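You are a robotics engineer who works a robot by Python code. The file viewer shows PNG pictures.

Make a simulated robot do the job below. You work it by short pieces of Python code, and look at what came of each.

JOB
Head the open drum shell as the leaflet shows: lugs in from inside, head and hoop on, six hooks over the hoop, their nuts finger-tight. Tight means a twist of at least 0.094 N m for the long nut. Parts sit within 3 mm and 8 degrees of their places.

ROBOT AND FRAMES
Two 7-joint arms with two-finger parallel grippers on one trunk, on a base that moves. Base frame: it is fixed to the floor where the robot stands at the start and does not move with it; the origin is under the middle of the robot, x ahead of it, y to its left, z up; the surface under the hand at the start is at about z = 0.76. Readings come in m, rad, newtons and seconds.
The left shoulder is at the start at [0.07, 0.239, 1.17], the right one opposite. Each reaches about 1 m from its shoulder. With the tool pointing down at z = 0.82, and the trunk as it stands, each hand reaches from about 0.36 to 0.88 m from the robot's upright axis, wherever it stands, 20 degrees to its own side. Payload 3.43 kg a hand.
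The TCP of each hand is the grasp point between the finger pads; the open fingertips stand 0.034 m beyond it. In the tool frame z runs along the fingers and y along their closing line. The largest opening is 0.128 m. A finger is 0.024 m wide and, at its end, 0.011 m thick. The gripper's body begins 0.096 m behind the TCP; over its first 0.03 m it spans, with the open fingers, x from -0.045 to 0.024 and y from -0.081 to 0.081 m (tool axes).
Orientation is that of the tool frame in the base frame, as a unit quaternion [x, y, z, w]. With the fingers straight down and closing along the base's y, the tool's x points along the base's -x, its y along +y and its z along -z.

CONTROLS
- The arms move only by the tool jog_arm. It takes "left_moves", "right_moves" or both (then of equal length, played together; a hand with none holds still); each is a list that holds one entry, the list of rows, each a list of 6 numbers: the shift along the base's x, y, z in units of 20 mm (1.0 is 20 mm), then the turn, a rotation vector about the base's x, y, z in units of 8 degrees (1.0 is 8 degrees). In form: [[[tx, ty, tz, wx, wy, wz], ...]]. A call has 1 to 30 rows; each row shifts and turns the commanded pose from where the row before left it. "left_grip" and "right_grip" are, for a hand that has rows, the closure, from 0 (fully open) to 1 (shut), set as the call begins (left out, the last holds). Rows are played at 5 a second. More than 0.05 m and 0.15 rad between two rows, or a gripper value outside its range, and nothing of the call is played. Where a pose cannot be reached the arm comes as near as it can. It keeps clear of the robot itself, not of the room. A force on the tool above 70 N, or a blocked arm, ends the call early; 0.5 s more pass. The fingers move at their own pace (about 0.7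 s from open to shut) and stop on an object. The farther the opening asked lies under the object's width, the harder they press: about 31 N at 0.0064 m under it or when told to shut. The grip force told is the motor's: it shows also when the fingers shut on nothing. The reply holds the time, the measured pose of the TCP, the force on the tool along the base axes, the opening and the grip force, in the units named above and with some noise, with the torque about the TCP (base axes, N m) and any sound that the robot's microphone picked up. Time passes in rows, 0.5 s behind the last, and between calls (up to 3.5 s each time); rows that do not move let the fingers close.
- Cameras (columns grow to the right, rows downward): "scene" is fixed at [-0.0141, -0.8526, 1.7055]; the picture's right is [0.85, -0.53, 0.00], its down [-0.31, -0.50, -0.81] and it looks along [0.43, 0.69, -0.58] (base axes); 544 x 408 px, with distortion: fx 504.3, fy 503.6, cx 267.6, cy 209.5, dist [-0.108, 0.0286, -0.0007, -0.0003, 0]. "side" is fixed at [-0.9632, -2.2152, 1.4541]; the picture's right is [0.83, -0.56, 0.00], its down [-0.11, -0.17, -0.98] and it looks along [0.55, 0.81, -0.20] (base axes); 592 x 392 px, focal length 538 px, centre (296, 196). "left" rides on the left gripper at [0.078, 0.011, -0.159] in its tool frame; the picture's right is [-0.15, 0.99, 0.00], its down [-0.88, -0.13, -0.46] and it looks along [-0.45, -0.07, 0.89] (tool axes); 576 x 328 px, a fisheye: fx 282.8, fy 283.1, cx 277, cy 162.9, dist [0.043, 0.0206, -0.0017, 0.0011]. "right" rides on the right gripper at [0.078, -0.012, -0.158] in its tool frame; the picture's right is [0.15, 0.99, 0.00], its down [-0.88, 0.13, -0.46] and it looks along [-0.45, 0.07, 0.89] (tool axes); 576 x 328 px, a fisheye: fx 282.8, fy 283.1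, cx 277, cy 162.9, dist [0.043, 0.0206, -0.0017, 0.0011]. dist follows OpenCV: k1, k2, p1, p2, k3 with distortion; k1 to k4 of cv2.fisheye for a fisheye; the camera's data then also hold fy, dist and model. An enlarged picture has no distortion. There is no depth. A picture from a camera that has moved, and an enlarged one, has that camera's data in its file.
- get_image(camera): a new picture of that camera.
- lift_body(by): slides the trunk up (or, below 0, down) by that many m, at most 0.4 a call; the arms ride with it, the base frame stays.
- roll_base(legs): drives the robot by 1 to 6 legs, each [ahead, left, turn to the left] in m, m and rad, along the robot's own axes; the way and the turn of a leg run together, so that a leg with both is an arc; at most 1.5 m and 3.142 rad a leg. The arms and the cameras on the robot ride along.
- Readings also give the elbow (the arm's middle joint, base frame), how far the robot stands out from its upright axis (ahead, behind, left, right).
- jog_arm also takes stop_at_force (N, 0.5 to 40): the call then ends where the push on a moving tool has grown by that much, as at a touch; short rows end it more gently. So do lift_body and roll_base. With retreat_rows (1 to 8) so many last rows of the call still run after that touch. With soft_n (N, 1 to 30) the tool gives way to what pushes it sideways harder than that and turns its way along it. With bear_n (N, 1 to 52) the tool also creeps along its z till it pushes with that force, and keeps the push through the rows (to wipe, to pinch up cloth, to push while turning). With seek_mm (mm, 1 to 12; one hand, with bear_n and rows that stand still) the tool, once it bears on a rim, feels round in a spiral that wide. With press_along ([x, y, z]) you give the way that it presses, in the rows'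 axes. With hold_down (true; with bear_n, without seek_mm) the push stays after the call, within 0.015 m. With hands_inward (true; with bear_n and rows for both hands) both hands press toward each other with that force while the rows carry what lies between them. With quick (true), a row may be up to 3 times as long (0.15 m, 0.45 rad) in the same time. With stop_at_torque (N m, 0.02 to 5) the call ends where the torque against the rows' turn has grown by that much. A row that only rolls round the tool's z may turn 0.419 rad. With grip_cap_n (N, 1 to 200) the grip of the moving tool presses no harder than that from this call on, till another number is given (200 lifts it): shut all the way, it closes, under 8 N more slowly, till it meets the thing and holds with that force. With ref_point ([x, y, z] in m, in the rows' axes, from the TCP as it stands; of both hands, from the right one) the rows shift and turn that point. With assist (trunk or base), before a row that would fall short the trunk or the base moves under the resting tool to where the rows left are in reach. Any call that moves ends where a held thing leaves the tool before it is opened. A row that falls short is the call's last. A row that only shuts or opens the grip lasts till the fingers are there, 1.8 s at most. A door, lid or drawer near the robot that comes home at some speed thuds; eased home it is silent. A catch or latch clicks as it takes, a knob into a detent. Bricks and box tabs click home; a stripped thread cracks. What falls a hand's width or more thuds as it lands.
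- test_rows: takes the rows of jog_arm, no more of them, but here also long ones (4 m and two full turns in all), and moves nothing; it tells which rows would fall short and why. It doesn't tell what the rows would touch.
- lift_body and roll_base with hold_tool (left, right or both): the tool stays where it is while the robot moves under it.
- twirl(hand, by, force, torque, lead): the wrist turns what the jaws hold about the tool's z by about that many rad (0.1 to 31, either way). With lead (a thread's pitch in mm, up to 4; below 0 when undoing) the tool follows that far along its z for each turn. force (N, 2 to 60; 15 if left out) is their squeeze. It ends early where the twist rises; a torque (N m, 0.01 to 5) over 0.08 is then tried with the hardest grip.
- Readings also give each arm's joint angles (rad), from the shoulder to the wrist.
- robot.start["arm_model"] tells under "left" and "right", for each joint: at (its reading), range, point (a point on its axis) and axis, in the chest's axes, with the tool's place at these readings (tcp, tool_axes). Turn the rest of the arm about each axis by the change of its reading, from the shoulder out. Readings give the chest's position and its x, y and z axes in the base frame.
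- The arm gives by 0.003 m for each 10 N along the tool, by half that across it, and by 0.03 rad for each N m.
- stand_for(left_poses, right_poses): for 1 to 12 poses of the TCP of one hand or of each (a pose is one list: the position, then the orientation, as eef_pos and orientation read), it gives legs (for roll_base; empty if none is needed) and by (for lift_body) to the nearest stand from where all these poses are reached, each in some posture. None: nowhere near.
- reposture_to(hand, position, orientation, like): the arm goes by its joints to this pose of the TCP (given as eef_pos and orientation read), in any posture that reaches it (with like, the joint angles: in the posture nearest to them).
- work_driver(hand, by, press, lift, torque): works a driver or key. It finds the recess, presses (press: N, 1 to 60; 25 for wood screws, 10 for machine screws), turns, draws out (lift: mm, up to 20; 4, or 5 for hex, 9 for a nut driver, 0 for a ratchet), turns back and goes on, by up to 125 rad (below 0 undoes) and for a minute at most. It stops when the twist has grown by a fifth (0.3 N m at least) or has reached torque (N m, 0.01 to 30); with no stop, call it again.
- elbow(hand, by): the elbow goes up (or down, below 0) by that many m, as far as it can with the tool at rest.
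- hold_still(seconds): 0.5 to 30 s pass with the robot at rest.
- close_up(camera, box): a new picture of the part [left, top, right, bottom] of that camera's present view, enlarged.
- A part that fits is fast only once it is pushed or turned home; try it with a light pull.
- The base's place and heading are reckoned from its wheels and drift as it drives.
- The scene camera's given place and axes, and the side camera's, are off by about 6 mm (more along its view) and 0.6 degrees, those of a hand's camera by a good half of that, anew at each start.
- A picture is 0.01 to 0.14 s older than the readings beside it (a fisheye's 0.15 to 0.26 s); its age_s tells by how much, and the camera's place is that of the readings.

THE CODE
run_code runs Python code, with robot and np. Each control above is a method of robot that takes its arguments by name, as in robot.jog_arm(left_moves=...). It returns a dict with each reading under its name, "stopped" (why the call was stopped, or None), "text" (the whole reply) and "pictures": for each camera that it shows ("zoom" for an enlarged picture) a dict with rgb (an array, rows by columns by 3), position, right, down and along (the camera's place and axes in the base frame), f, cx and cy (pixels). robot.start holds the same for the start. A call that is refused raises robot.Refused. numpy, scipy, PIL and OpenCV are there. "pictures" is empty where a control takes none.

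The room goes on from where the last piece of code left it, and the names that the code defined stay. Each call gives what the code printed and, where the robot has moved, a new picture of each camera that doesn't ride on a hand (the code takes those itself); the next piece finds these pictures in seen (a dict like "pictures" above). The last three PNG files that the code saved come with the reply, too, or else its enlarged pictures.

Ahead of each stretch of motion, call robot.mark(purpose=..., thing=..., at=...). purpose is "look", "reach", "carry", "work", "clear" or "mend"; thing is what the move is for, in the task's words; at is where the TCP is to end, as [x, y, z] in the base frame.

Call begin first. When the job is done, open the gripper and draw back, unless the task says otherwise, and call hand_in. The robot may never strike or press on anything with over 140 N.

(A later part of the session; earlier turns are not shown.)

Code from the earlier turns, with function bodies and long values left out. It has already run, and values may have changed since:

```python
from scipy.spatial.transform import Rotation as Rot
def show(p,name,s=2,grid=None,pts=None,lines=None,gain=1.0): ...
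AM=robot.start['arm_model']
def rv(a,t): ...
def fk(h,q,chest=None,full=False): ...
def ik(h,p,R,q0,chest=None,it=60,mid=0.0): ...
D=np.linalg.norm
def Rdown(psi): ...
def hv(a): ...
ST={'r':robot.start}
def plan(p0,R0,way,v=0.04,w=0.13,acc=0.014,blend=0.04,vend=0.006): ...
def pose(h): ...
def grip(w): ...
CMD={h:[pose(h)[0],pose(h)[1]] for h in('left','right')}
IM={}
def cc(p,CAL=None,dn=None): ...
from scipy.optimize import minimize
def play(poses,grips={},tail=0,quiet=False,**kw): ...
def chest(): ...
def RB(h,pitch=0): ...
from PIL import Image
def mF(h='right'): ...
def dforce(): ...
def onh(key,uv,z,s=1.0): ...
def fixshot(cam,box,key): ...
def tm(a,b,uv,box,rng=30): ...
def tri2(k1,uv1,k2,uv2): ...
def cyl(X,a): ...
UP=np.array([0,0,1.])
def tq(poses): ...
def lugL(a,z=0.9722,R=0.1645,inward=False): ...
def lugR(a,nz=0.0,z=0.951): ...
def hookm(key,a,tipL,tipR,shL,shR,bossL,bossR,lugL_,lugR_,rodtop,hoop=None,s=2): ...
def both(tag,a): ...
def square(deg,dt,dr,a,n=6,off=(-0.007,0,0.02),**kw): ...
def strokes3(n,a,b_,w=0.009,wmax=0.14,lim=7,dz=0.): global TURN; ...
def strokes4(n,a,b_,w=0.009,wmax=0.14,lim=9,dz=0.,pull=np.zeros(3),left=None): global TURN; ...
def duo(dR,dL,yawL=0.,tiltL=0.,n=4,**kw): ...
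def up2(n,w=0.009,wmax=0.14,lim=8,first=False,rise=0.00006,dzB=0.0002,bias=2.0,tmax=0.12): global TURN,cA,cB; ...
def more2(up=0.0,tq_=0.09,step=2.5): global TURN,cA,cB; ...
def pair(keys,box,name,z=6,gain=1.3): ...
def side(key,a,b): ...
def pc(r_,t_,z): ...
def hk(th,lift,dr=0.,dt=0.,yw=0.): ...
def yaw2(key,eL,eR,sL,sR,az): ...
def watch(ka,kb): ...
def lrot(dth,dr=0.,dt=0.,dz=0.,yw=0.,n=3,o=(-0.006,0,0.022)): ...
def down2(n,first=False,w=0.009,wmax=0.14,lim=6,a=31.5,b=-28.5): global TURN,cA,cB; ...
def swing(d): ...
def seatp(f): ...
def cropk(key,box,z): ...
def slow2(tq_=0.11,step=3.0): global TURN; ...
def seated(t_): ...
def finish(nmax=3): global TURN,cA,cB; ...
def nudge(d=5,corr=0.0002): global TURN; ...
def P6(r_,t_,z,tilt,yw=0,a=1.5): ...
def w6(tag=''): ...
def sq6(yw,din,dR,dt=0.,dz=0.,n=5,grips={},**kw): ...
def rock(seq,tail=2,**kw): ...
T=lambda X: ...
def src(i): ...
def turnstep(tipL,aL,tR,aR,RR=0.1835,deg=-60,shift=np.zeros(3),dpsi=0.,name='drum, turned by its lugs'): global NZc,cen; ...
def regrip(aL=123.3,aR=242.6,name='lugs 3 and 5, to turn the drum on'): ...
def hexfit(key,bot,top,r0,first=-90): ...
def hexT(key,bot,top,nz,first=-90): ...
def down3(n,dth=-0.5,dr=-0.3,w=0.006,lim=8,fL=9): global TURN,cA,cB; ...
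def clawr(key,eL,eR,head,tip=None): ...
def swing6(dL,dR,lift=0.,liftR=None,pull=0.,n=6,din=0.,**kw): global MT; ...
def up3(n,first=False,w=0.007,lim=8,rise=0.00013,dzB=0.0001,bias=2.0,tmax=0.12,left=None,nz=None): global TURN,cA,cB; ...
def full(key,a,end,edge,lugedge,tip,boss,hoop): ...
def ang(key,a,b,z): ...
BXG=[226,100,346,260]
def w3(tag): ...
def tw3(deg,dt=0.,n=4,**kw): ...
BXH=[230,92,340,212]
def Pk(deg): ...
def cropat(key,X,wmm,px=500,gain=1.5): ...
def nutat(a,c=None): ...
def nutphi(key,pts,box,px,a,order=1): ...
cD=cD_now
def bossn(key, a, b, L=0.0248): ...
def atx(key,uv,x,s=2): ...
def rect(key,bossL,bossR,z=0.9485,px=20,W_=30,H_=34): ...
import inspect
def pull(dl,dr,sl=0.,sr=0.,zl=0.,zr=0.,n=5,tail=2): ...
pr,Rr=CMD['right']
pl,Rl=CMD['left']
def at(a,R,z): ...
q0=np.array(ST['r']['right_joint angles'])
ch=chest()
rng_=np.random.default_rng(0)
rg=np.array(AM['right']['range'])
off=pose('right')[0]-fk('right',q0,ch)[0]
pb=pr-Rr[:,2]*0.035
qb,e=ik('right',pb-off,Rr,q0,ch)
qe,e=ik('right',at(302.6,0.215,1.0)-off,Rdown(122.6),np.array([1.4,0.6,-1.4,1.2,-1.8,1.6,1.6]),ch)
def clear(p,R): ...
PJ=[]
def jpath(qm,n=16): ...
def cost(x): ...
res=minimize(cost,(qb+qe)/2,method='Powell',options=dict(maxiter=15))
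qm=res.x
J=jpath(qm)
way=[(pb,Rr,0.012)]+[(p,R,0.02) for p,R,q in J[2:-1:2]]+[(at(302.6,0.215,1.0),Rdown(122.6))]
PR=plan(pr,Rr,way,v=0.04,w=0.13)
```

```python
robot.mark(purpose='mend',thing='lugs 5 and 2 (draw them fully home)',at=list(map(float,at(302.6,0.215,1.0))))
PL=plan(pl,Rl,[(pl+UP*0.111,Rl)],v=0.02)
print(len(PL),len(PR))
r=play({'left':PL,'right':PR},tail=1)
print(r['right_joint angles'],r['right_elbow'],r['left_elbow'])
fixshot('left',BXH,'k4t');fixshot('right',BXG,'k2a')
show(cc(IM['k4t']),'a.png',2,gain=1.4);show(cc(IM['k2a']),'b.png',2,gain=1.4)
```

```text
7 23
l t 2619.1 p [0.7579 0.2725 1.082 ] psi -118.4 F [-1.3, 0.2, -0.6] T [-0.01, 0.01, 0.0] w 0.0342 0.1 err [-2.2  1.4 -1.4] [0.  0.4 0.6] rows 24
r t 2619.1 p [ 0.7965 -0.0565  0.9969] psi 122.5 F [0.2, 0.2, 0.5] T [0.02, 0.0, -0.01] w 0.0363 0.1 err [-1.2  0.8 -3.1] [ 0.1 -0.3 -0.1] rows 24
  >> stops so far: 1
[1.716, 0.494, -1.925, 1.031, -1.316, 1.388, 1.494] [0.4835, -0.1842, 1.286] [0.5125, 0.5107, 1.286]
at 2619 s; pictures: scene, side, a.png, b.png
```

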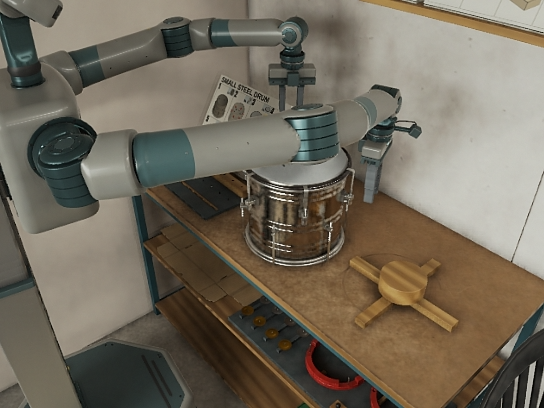

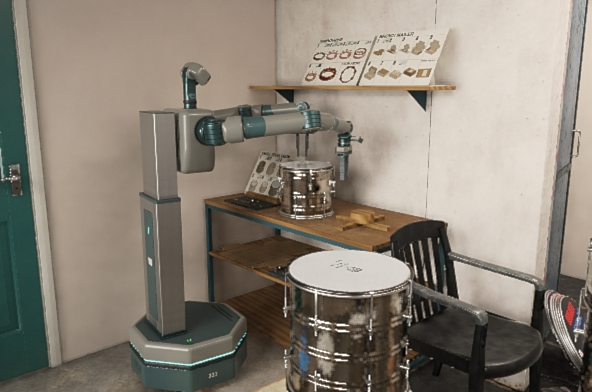

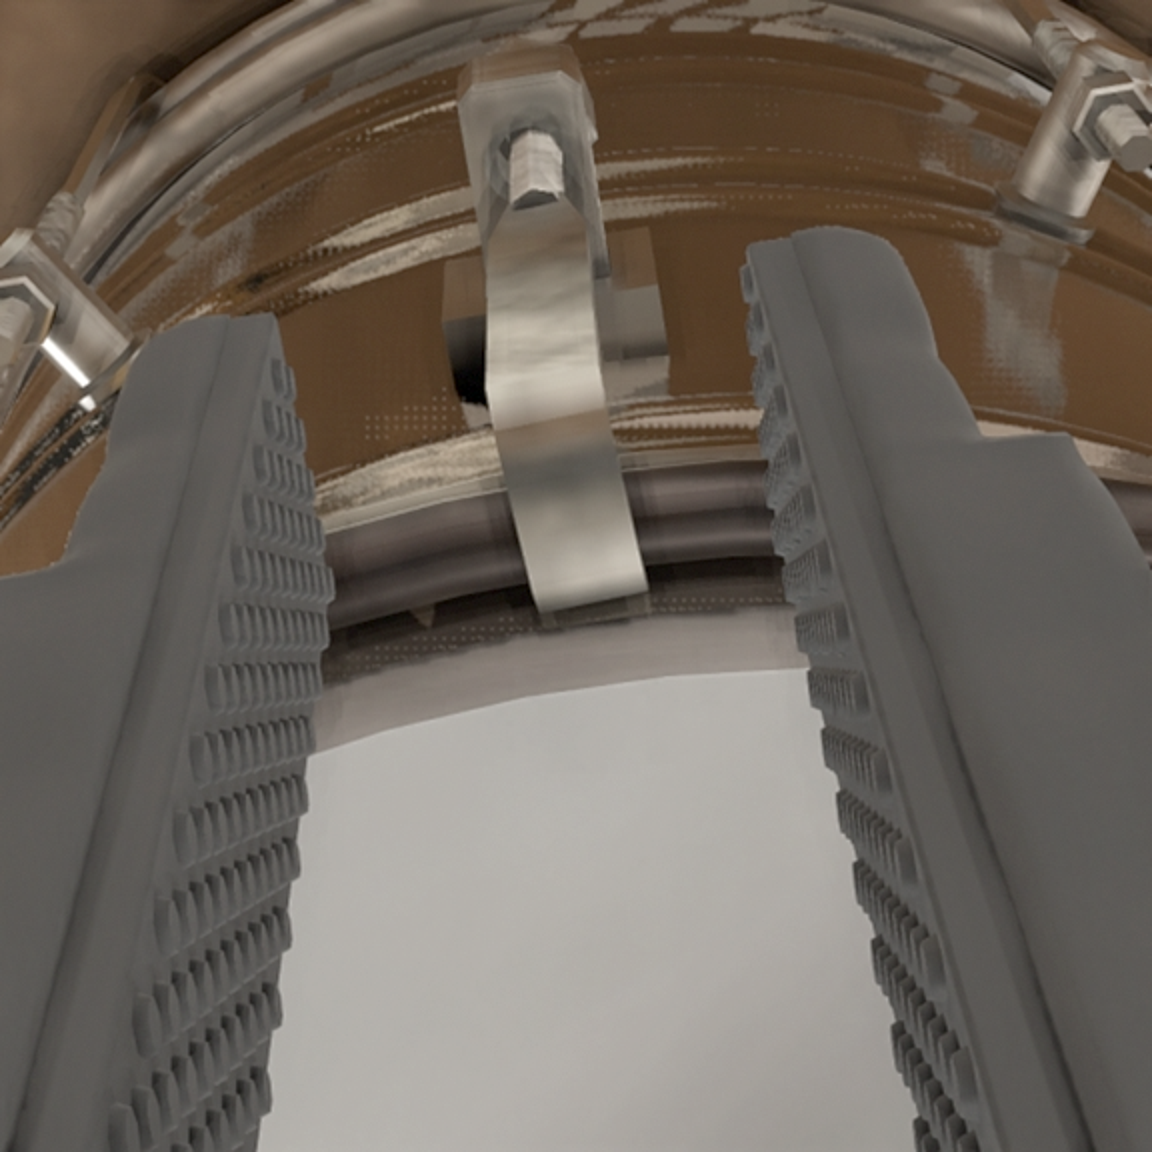

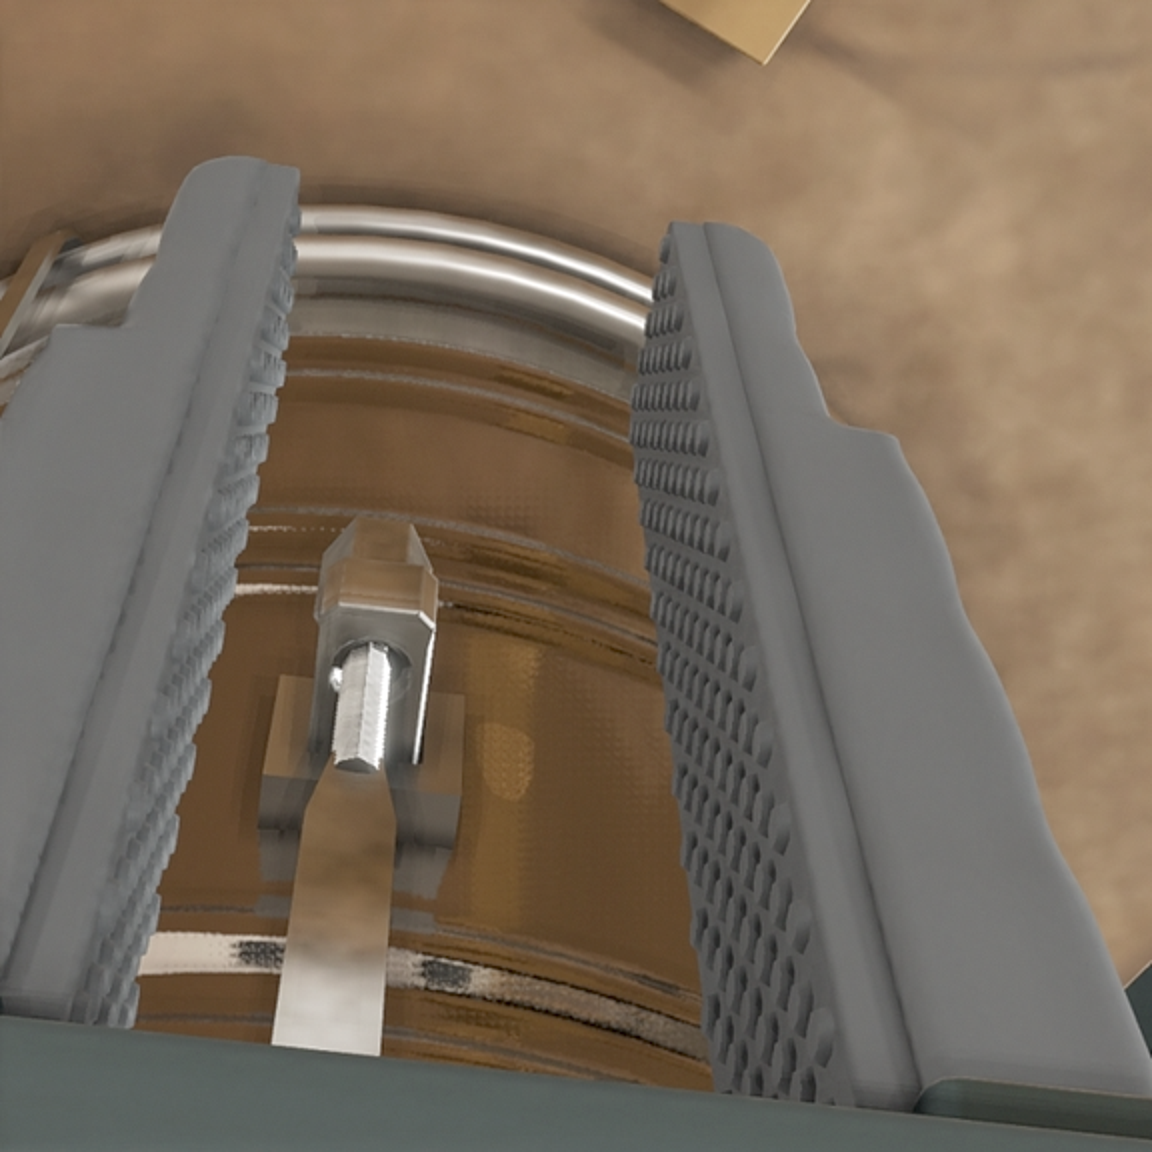

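```python
full('k4t',62.6,((540,612),(648,590)),((512,505),(538,608)),((608,272),(585,95)),((478,88),(562,75)),((443,321),(659,285)),(700,463))
P=[onh('k2a',uv,0.948,2) for uv in((338,601),(419,611))];M2=(P[0]+P[1])/2
print('tip',cyl(M2,302.6),D(P[0]-P[1]),(IM['k2a']['R'].T@(M2-IM['k2a']['tcp'])*1e3).round(1))
P=[onh('k2a',uv,0.953,2) for uv in((263,773),(462,796))];M=(P[0]+P[1])/2
print('boss',cyl(M,302.6),D(P[0]-P[1]),(IM['k2a']['R'].T@(M-IM['k2a']['tcp'])*1e3).round(1),'normal',(np.degrees(np.arctan2(*(P[1]-P[0])[[1,0]]))+90)%360)
rect('k2a',(263,773),(462,796)).save('a.png')
```

```text
-- k4t boss r 142.8 t 2.3 z 953.0 face normal 63.1 hoop r 149.0 t -11.3 z 1021.0
k4t width 9.8 ang 62.5 R 140.3 yaw(ccw) 3.5
  side edge yaw 3.8
  claw end r 140.3 t -0.2 z 1027.8
  lug yaw -1.3  at boss r 143.5 t -4.6 z 947.5 tip r 167.2 t 1.8 z 948.5 stands out 23.7
tip r 165.3 t 3.4 z 948.0 0.009991840371025745 [-48.1  -4.8  48.6]
boss r 142.0 t 2.4 z 953.0 0.025158456266276764 [-71.4  -3.8  43.5] normal 302.9260429362861
at 2619 s; pictures: a.png
```

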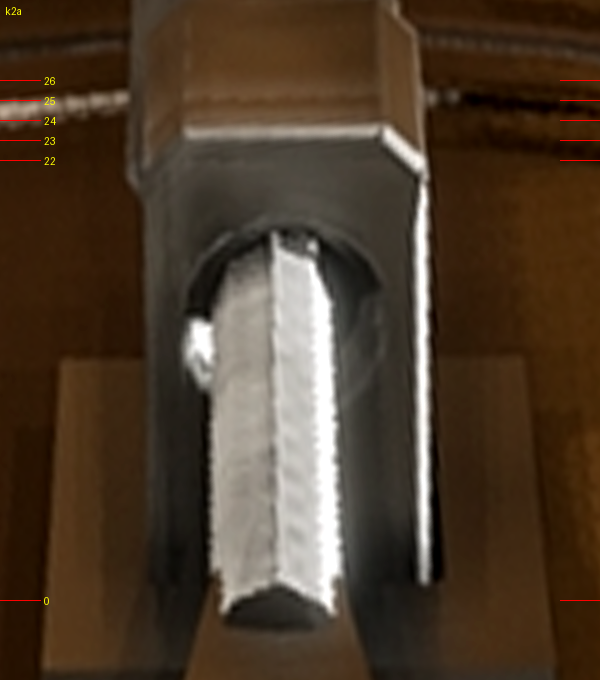

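```python
pl,Rl=CMD['left'];pr,Rr=CMD['right']
offL=np.array([0.002,-0.001,0.0015])
g5=at(122.6,0.1645,0.984)+offL
wayL=[(at(92.6,0.165,1.09)+offL,Rdown(-87.4),0.05),(np.r_[g5[:2],1.085],Rdown(-57.4),0.012),(g5,Rdown(-57.4))]
PL=plan(pl,Rl,wayL,v=0.03)
g2=pr+Rr@np.array([-0.049,-0.0045,0.015])
PR=plan(pr,Rr,[(g2,Rr)],v=0.012)
print(len(PL),len(PR),tq({'left':PL,'right':PR}))
robot.mark(purpose='mend',thing='lugs 5 and 2 (draw them fully home)',at=list(map(float,g5)))
r=play({'left':PL,'right':PR},grips={'left':grip(0.032),'right':grip(0.032)},tail=2)
fixshot('left',BXG,'k5a');fixshot('right',BXG,'k2b')
show(cc(IM['k5a']),'a.png',2,gain=1.4);show(cc(IM['k2b']),'b.png',2,gain=1.4)
```

```text
13 5 every row is in reach
l t 2622.2 p [0.5926 0.2634 0.9852] psi -56.8 F [0.13, 0.14, -0.25] T [0.01, -0.02, -0.01] w 0.0322 0.0 err [-2.7  2.  -0.3] [0.  0.3 0.6] rows 15
r t 2622.2 p [ 0.7733 -0.0142  0.9812] psi 122.5 F [-0.39, 0.19, 0.37] T [-0.01, 0.02, 0.06] w 0.0324 0.1 err [-1.8 -0.6 -3.8] [ 0.1 -0.2 -0.1] rows 15
  >> stops so far: 1
at 2622 s; pictures: scene, side, a.png, b.png
```

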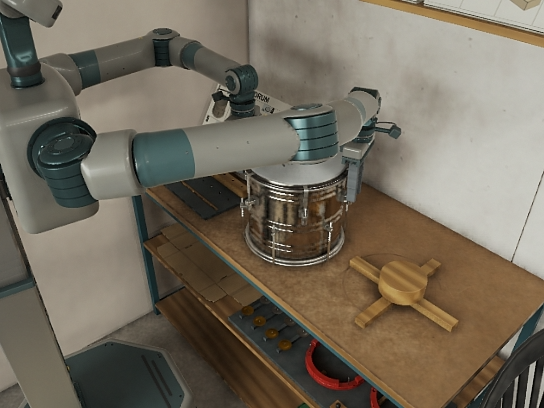

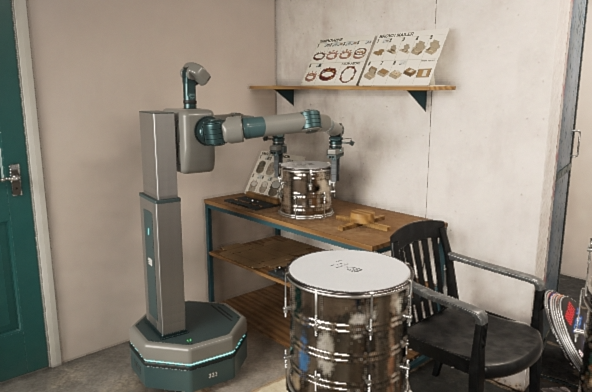

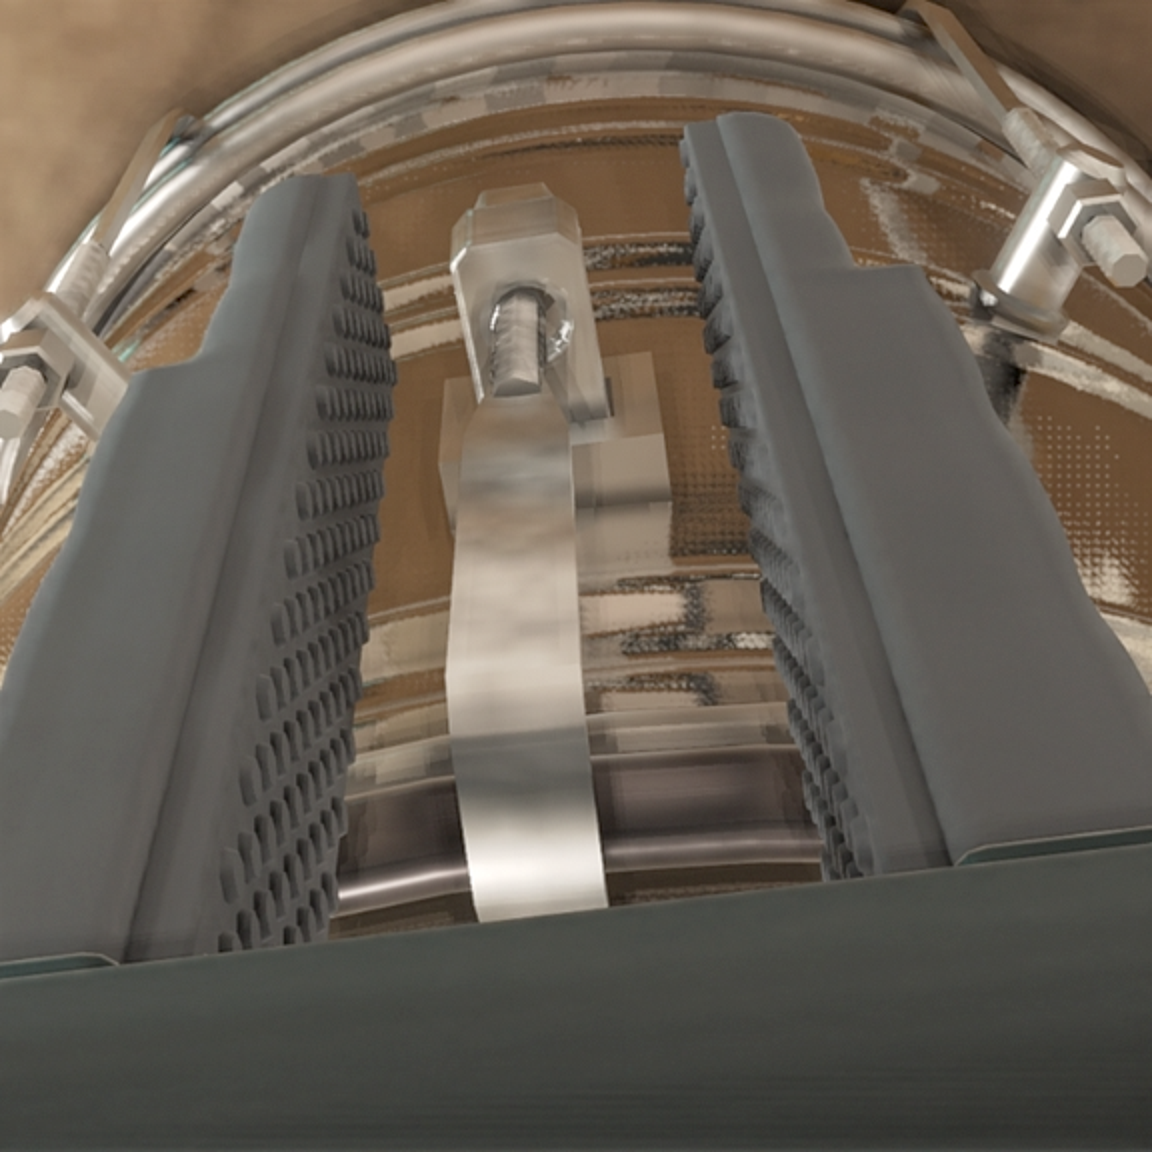

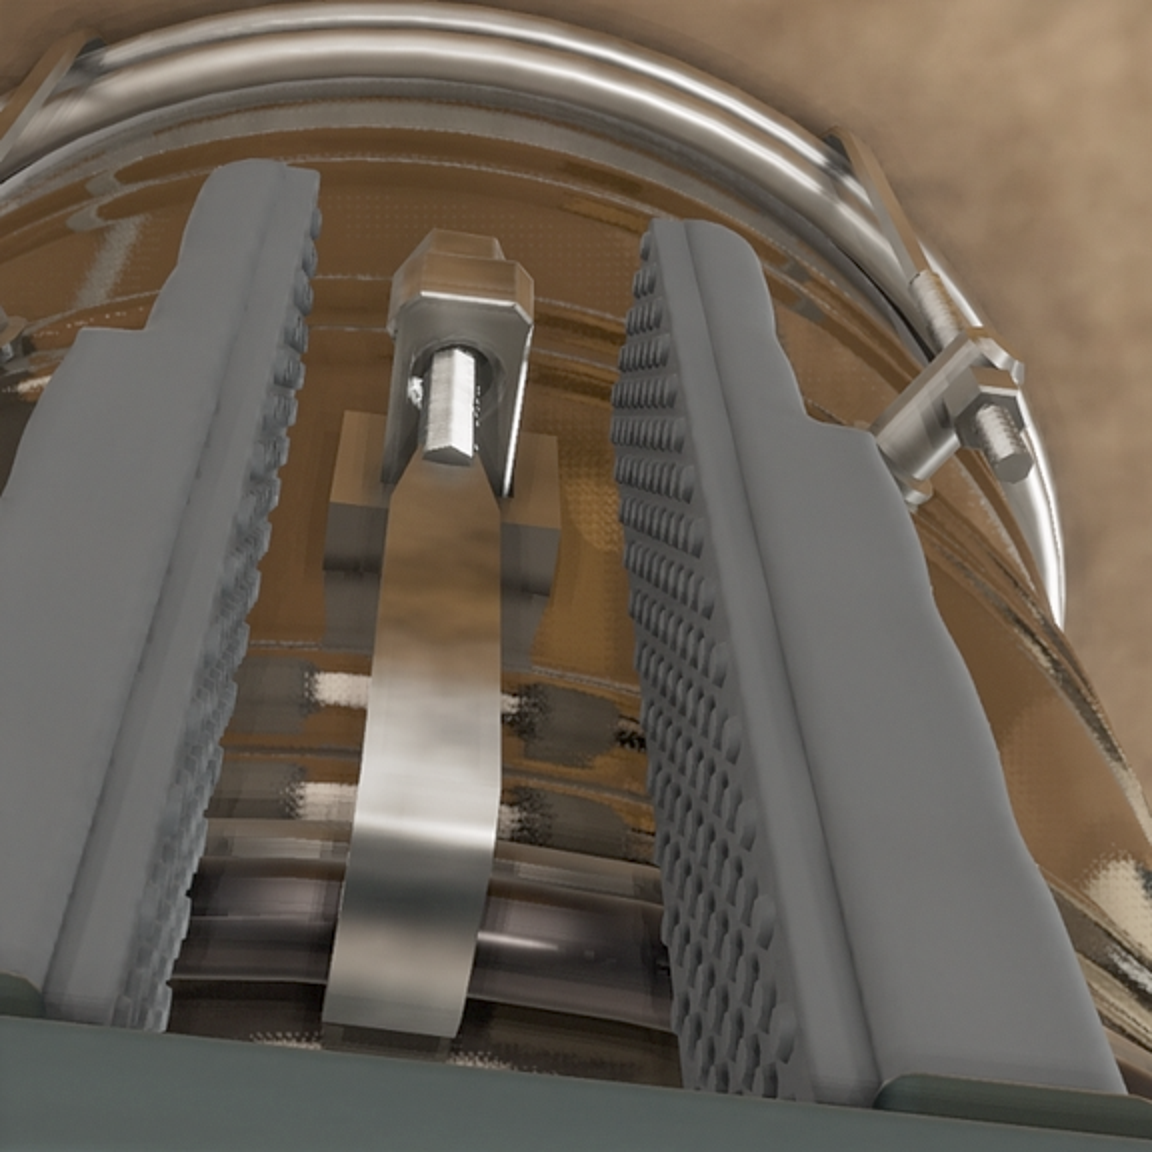

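```python
def loc(k,a,tip,boss):
    P=[onh(k,uv,0.948,2) for uv in tip];M=(P[0]+P[1])/2;T_=IM[k]['R'].T@(M-IM[k]['tcp'])
    print(k,'tip',cyl(M,a),'w %.1f'%(1e3*D(P[0]-P[1])),(T_*1e3).round(1))
    P=[onh(k,uv,0.953,2) for uv in boss];M=(P[0]+P[1])/2
    print('   boss',cyl(M,a),'w %.1f'%(1e3*D(P[0]-P[1])),(IM[k]['R'].T@(M-IM[k]['tcp'])*1e3).round(1),'normal %.1f'%((np.degrees(np.arctan2(*(P[1]-P[0])[[1,0]]))+90)%360))
    return T_
T5=loc('k5a',122.6,((467,247),(558,233)),((440,466),(663,434)))
T2=loc('k2b',302.6,((421,293),(517,304)),((329,501),(560,528)))
for nm,a,b in (('tipL',(338,601),(421,293)),('tipR',(419,611),(517,304)),('bossL',(263,773),(329,501)),('bossR',(462,796),(560,528))):
    X,e=tri2('k2a',a,'k2b',b);print(nm,cyl(X,302.6),'e %.1f'%(e*1e3),(IM['k2b']['R'].T@(X-IM['k2b']['tcp'])*1e3).round(1))
# hook tops
for k,a,L_,R_ in (('k5a',122.6,(470,880),(603,870)),('k2b',302.6,(323,1020),(458,1036))):
    P=[onh(k,uv,1.029,2) for uv in(L_,R_)];print(k,'claw',cyl((P[0]+P[1])/2,a),'w %.1f'%(1e3*D(P[0]-P[1])))
a=rect('k5a',(440,466),(663,434));b=rect('k2b',(329,501),(560,528))
o=Image.new('RGB',(a.width*2,a.height));o.paste(a,(0,0));o.paste(b,(a.width,0));o.save('a.png')
```

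```text
k5a tip r 165.9 t 2.2 z 948.0 w 9.8 [ 0.5 -2.2 37.5]
   boss r 143.0 t 1.1 z 953.0 w 24.7 [-22.4  -1.4  32.4] normal 124.0
k2b tip r 163.6 t 2.8 z 948.0 w 10.2 [-0.  -0.  34.2]
   boss r 140.2 t 2.1 z 953.0 w 25.2 [-23.4   0.7  29.2] normal 303.5
tipL r 160.0 t 8.2 z 939.6 e 0.8 [-3.6 -5.3 42.6]
tipR r 160.9 t -2.3 z 941.1 e 0.9 [-2.7  5.1 41.1]
bossL r 135.0 t 15.2 z 944.0 e 0.5 [-28.6 -12.4  38.3]
bossR r 136.4 t -11.0 z 945.7 e 0.5 [-27.2  13.8  36.5]
k5a claw r 146.9 t 2.8 z 1029.0 w 9.9
k2b claw r 139.0 t 3.5 z 1029.0 w 10.0
at 2622 s; pictures: a.png
```

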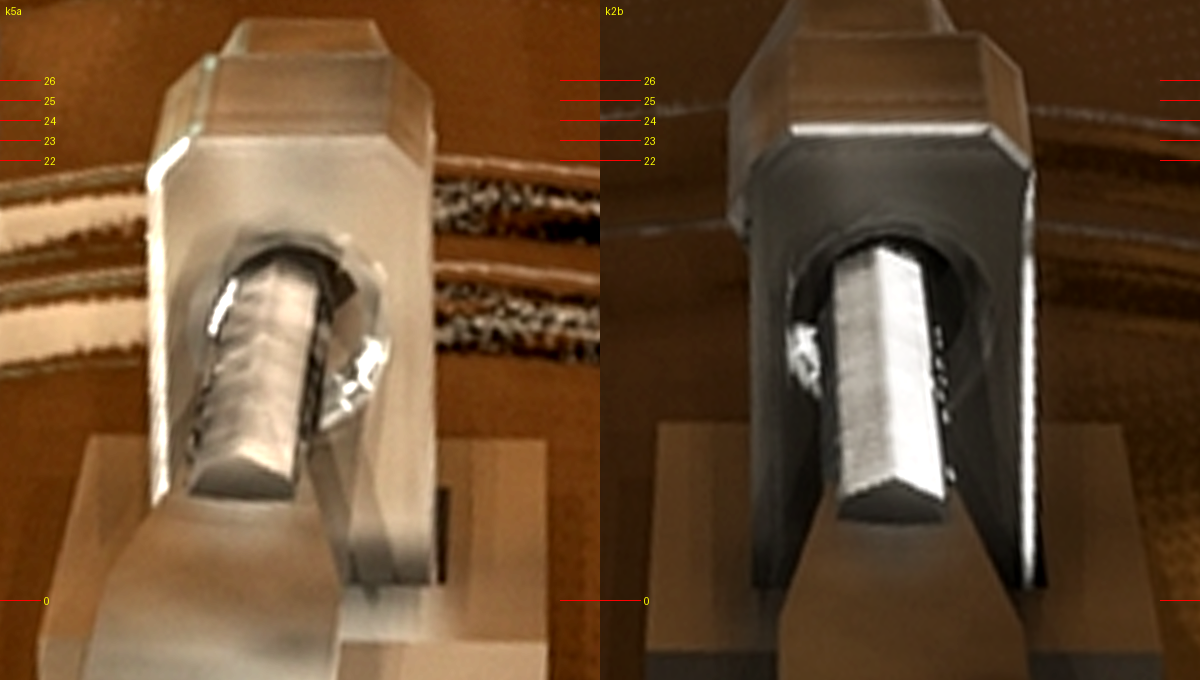

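```python
pl,Rl=CMD['left'];pr,Rr=CMD['right']
gl=pl+Rl@np.array([-0.0005,-0.0021,0.0135]);gr=pr+Rr@np.array([-0.0005,0.0,0.0095])
Rl2=rv([0,0,1],np.radians(0.9))@Rl;Rr2=rv([0,0,1],np.radians(0.9))@Rr
r=play({'left':plan(pl,Rl,[(gl,Rl2)],v=0.008),'right':plan(pr,Rr,[(gr,Rr2)],v=0.008)},tail=2,stop_at_force=4)
fixshot('left',BXG,'k5b');fixshot('right',BXG,'k2c')
d5=tm('k5a','k5b',(512,245),(-60,-50,70,50),30);d2=tm('k2b','k2c',(468,300),(-70,-50,66,50),30);print(d5,d2)
t5=onh('k5b',np.array([512.5,240])+d5[0],0.948,2);t2=onh('k2c',np.array([469,298.5])+d2[0],0.948,2)
e5=IM['k5b']['R'].T@(t5-IM['k5b']['tcp']);e2=IM['k2c']['R'].T@(t2-IM['k2c']['tcp']);print((e5*1e3).round(1),(e2*1e3).round(1))
if not r['stopped'] and abs(e5[1])<0.0015 and abs(e2[1])<0.0015 and min(e5[2],e2[2])>0.022:
    ql=gl+Rl2[:,1]*e5[1];qr=gr+Rr2[:,1]*e2[1]
    r=play({'left':[(ql,Rl2)]*4,'right':[(qr,Rr2)]*4},grips={'left':1.0,'right':1.0},tail=2);dforce()
fixshot('left',BXG,'k5c');fixshot('right',BXG,'k2d')
pair(['k5b','k5c'],[190,60,380,330],'a.png',z=3);pair(['k2c','k2d'],[140,70,330,340],'b.png',z=3)
```

```text
l t 2623.5 p [0.5909 0.2617 0.9715] psi -56.1 F [0.39, -0.01, -0.16] T [-0.02, 0.03, 0.01] w 0.0322 0.0 err [-2.9  1.9 -0.5] [0.1 0.4 0.4] rows 4
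r t 2623.5 p [ 0.7728 -0.0133  0.972 ] psi 123.4 F [0.25, -0.14, 0.08] T [-0.03, 0.0, 0.02] w 0.0324 0.0 err [-2.1 -0.1 -3.5] [ 0.2  0.  -0.1] rows 4
  >> stops so far: 1
(array([ 5.8, 47.8]), 0.56) (array([-2.7, 35.6]), 0.9)
[ 0.5 -1.7 24. ] [ 0.3 -0.2 24.2]
at 2623 s; pictures: scene, side, a.png, b.png
```

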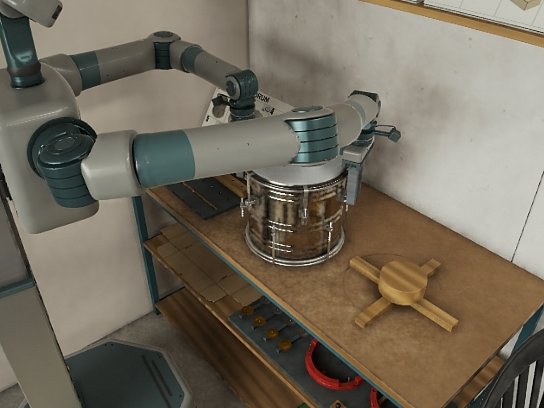

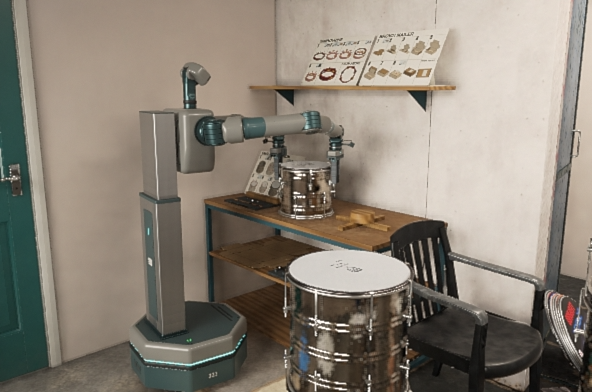

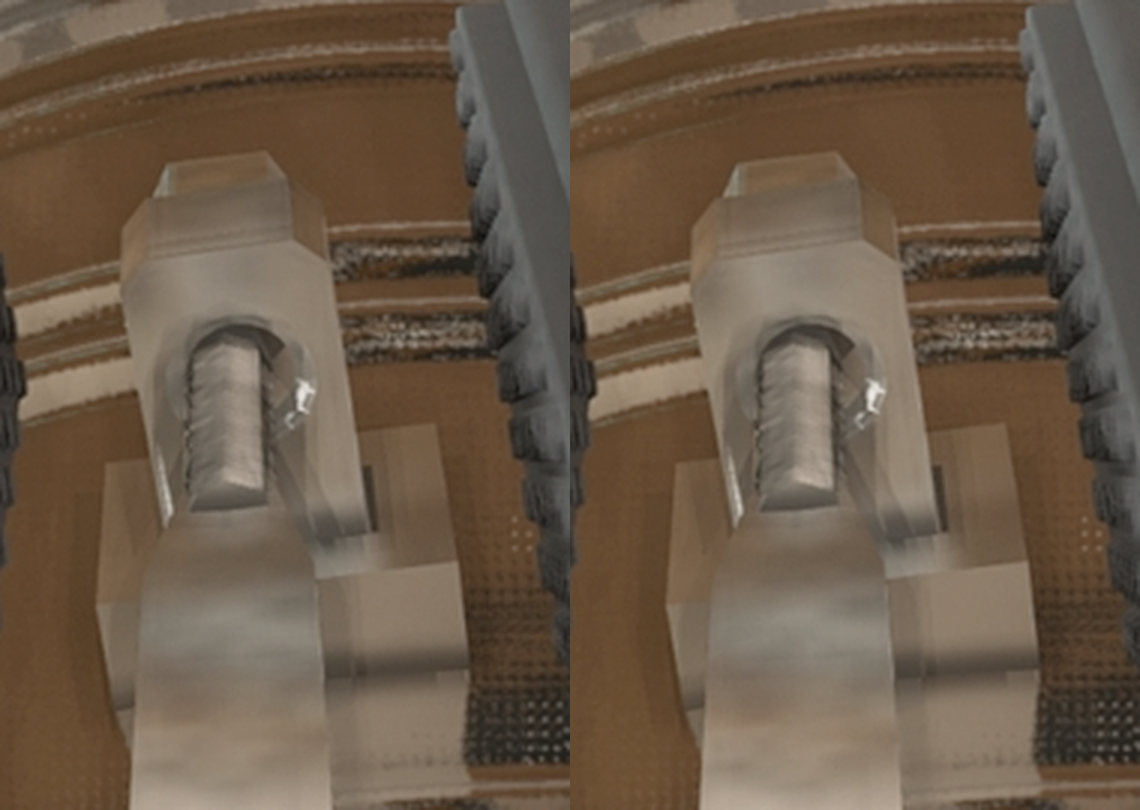

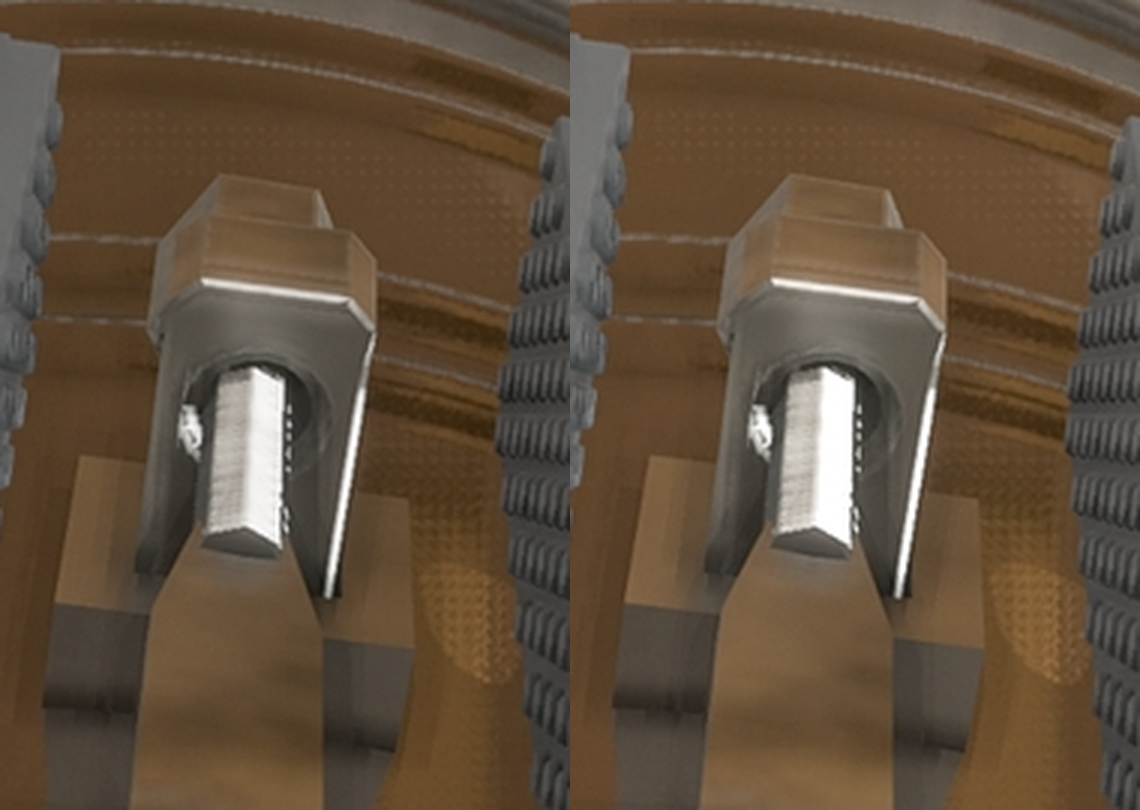

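```python
t5=onh('k5b',(532,286),0.948,2);e5=IM['k5b']['R'].T@(t5-IM['k5b']['tcp']);print((e5*1e3).round(1))
ql=CMD['left'][0]+CMD['left'][1][:,1]*e5[1]
r=play({'left':[(ql,CMD['left'][1])]*4,'right':[tuple(CMD['right'])]*4},grips={'left':1.0,'right':1.0},tail=2);dforce()
fixshot('left',BXG,'k5c');fixshot('right',BXG,'k2d')
uL,uR=hv(123.6),hv(303.6)
P0={h:pose(h)[0].copy() for h in('left','right')};C0={h:CMD[h][0].copy() for h in CMD}
def radial(h): return uL if h=='left' else uR
def pull(dl,dr,sl=0.,sr=0.,zl=0.,zr=0.,n=5,tail=2):
    vl=uL*dl+np.cross(UP,uL)*sl+UP*zl;vr=uR*dr+np.cross(UP,uR)*sr+UP*zr
    P={'left':[(CMD['left'][0]+vl*(i+1)/n,CMD['left'][1]) for i in range(n)],'right':[(CMD['right'][0]+vr*(i+1)/n,CMD['right'][1]) for i in range(n)]}
    r=play(P,quiet=True,tail=tail);dforce()
    print('   cmd out L %.1f R %.1f | read L %.1f R %.1f'%tuple(1e3*x for x in((CMD['left'][0]-C0['left'])@uL,(CMD['right'][0]-C0['right'])@uR,(pose('left')[0]-P0['left'])@uL,(pose('right')[0]-P0['right'])@uR)))
    for h in('left','right'): print('   rot',h,np.degrees(Rot.from_matrix(pose(h)[1]@CMD[h][1].T).as_rotvec()).round(1))
    return r
ok=all(0.0128<r[h+'_gripper_width']<0.0141 and D(mF(h))<5 for h in('left','right'))
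if ok: pull(0.008,0.008)
fixshot('left',BXG,'k5d');fixshot('right',BXG,'k2e')
pair(['k5c','k5d'],[190,60,380,330],'a.png',z=3);pair(['k2d','k2e'],[140,70,330,340],'b.png',z=3)
```

```text
[ 0.5 -0.3 24. ]
l t 2625.0 p [0.5909 0.2616 0.9716] psi -56.1 F [1.41, -2.18, 0.06] T [-0.01, -0.05, -0.02] w 0.0138 30.2 err [-2.6  1.9 -0.4] [0.1 0.4 0.4] rows 6
r t 2625.0 p [ 0.7729 -0.0131  0.9719] psi 123.5 F [-0.51, 2.62, 0.69] T [0.0, -0.03, 0.0] w 0.0134 30.9 err [-2.   0.1 -3.6] [-0.  -0.3  0. ] rows 6
  >> stops so far: 1
left ang 123.0 F out -2.6 ccw 0.0 z 0.1 T [-0.01, -0.05, -0.02] w 0.0138 
right ang 304.2 F out -2.5 ccw 1.0 z 0.7 T [0.0, -0.03, 0.0] w 0.0134 
left ang 123.6 F out -18.1 ccw -3.1 z -0.1 T [-0.4, -0.33, 0.07] w 0.0138 
right ang 303.6 F out -16.3 ccw -2.9 z 1.9 T [0.28, 0.28, 0.08] w 0.0134 
   cmd out L 8.0 R 8.0 | read L 2.3 R 2.0
   rot left [-1.1 -0.3  0.6]
   rot right [0.7 0.4 0.4]
at 2627 s; pictures: scene, side, a.png, b.png
```

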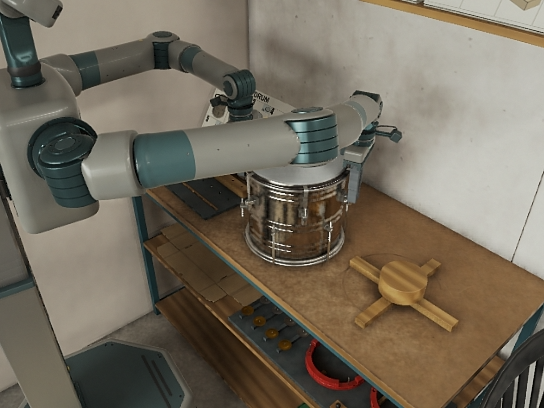

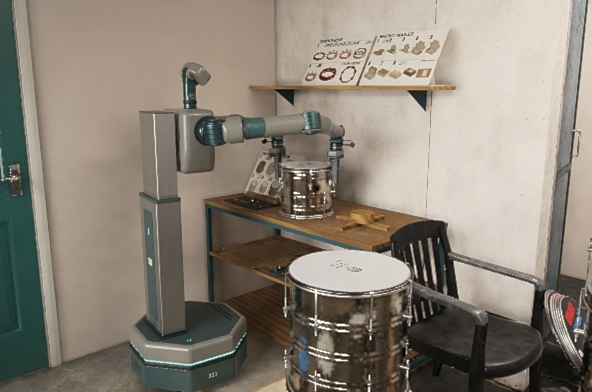

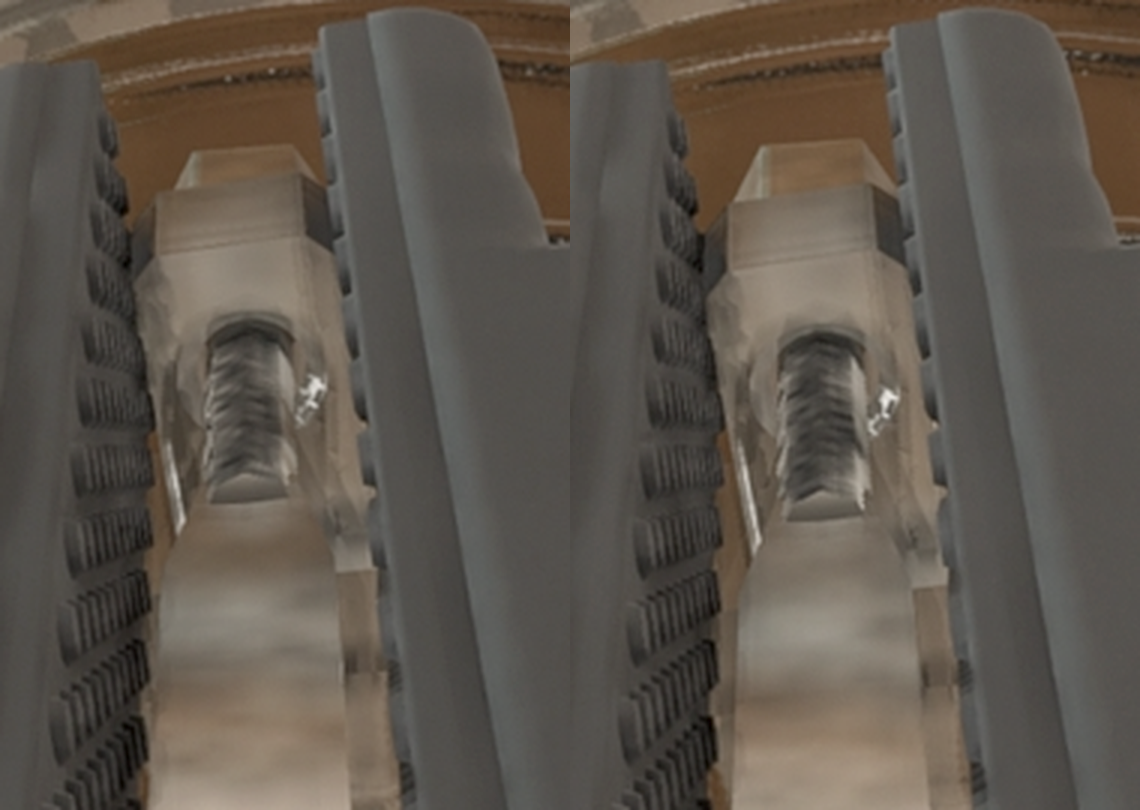

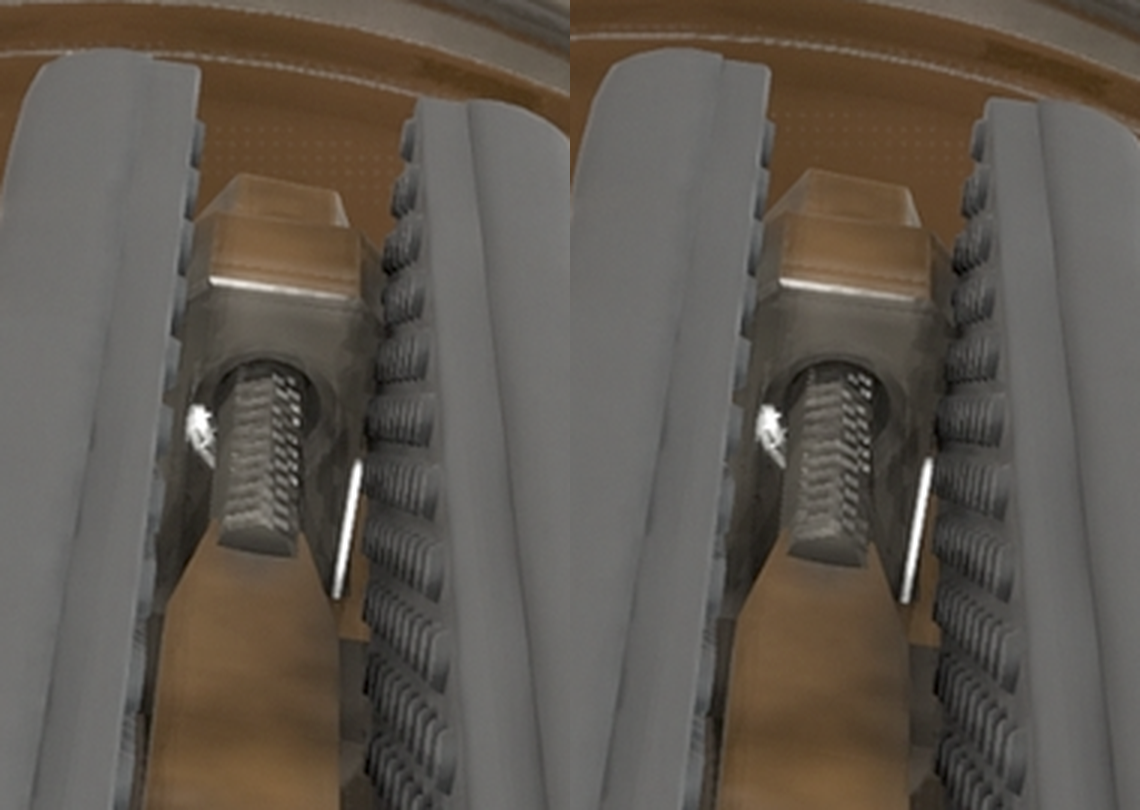

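```python
pull(0.0022,0.0028,sl=-0.0012,sr=-0.0012,n=3,tail=6)
fixshot('left',BXG,'k5e');fixshot('right',BXG,'k2f')
pair(['k5c','k5e'],[190,60,380,330],'a.png',z=3);pair(['k2d','k2f'],[140,70,330,340],'b.png',z=3)
```

```text
left ang 123.6 F out -20.7 ccw -0.2 z 0.1 T [-0.47, -0.41, 0.02] w 0.0138 
right ang 303.6 F out -19.7 ccw -1.2 z 2.1 T [0.42, 0.45, -0.08] w 0.0134 
   cmd out L 10.2 R 10.8 | read L 3.7 R 2.0
   rot left [-1.2 -0.6  0.4]
   rot right [1.2 0.6 0.2]
at 2628 s; pictures: scene, side, a.png, b.png
```

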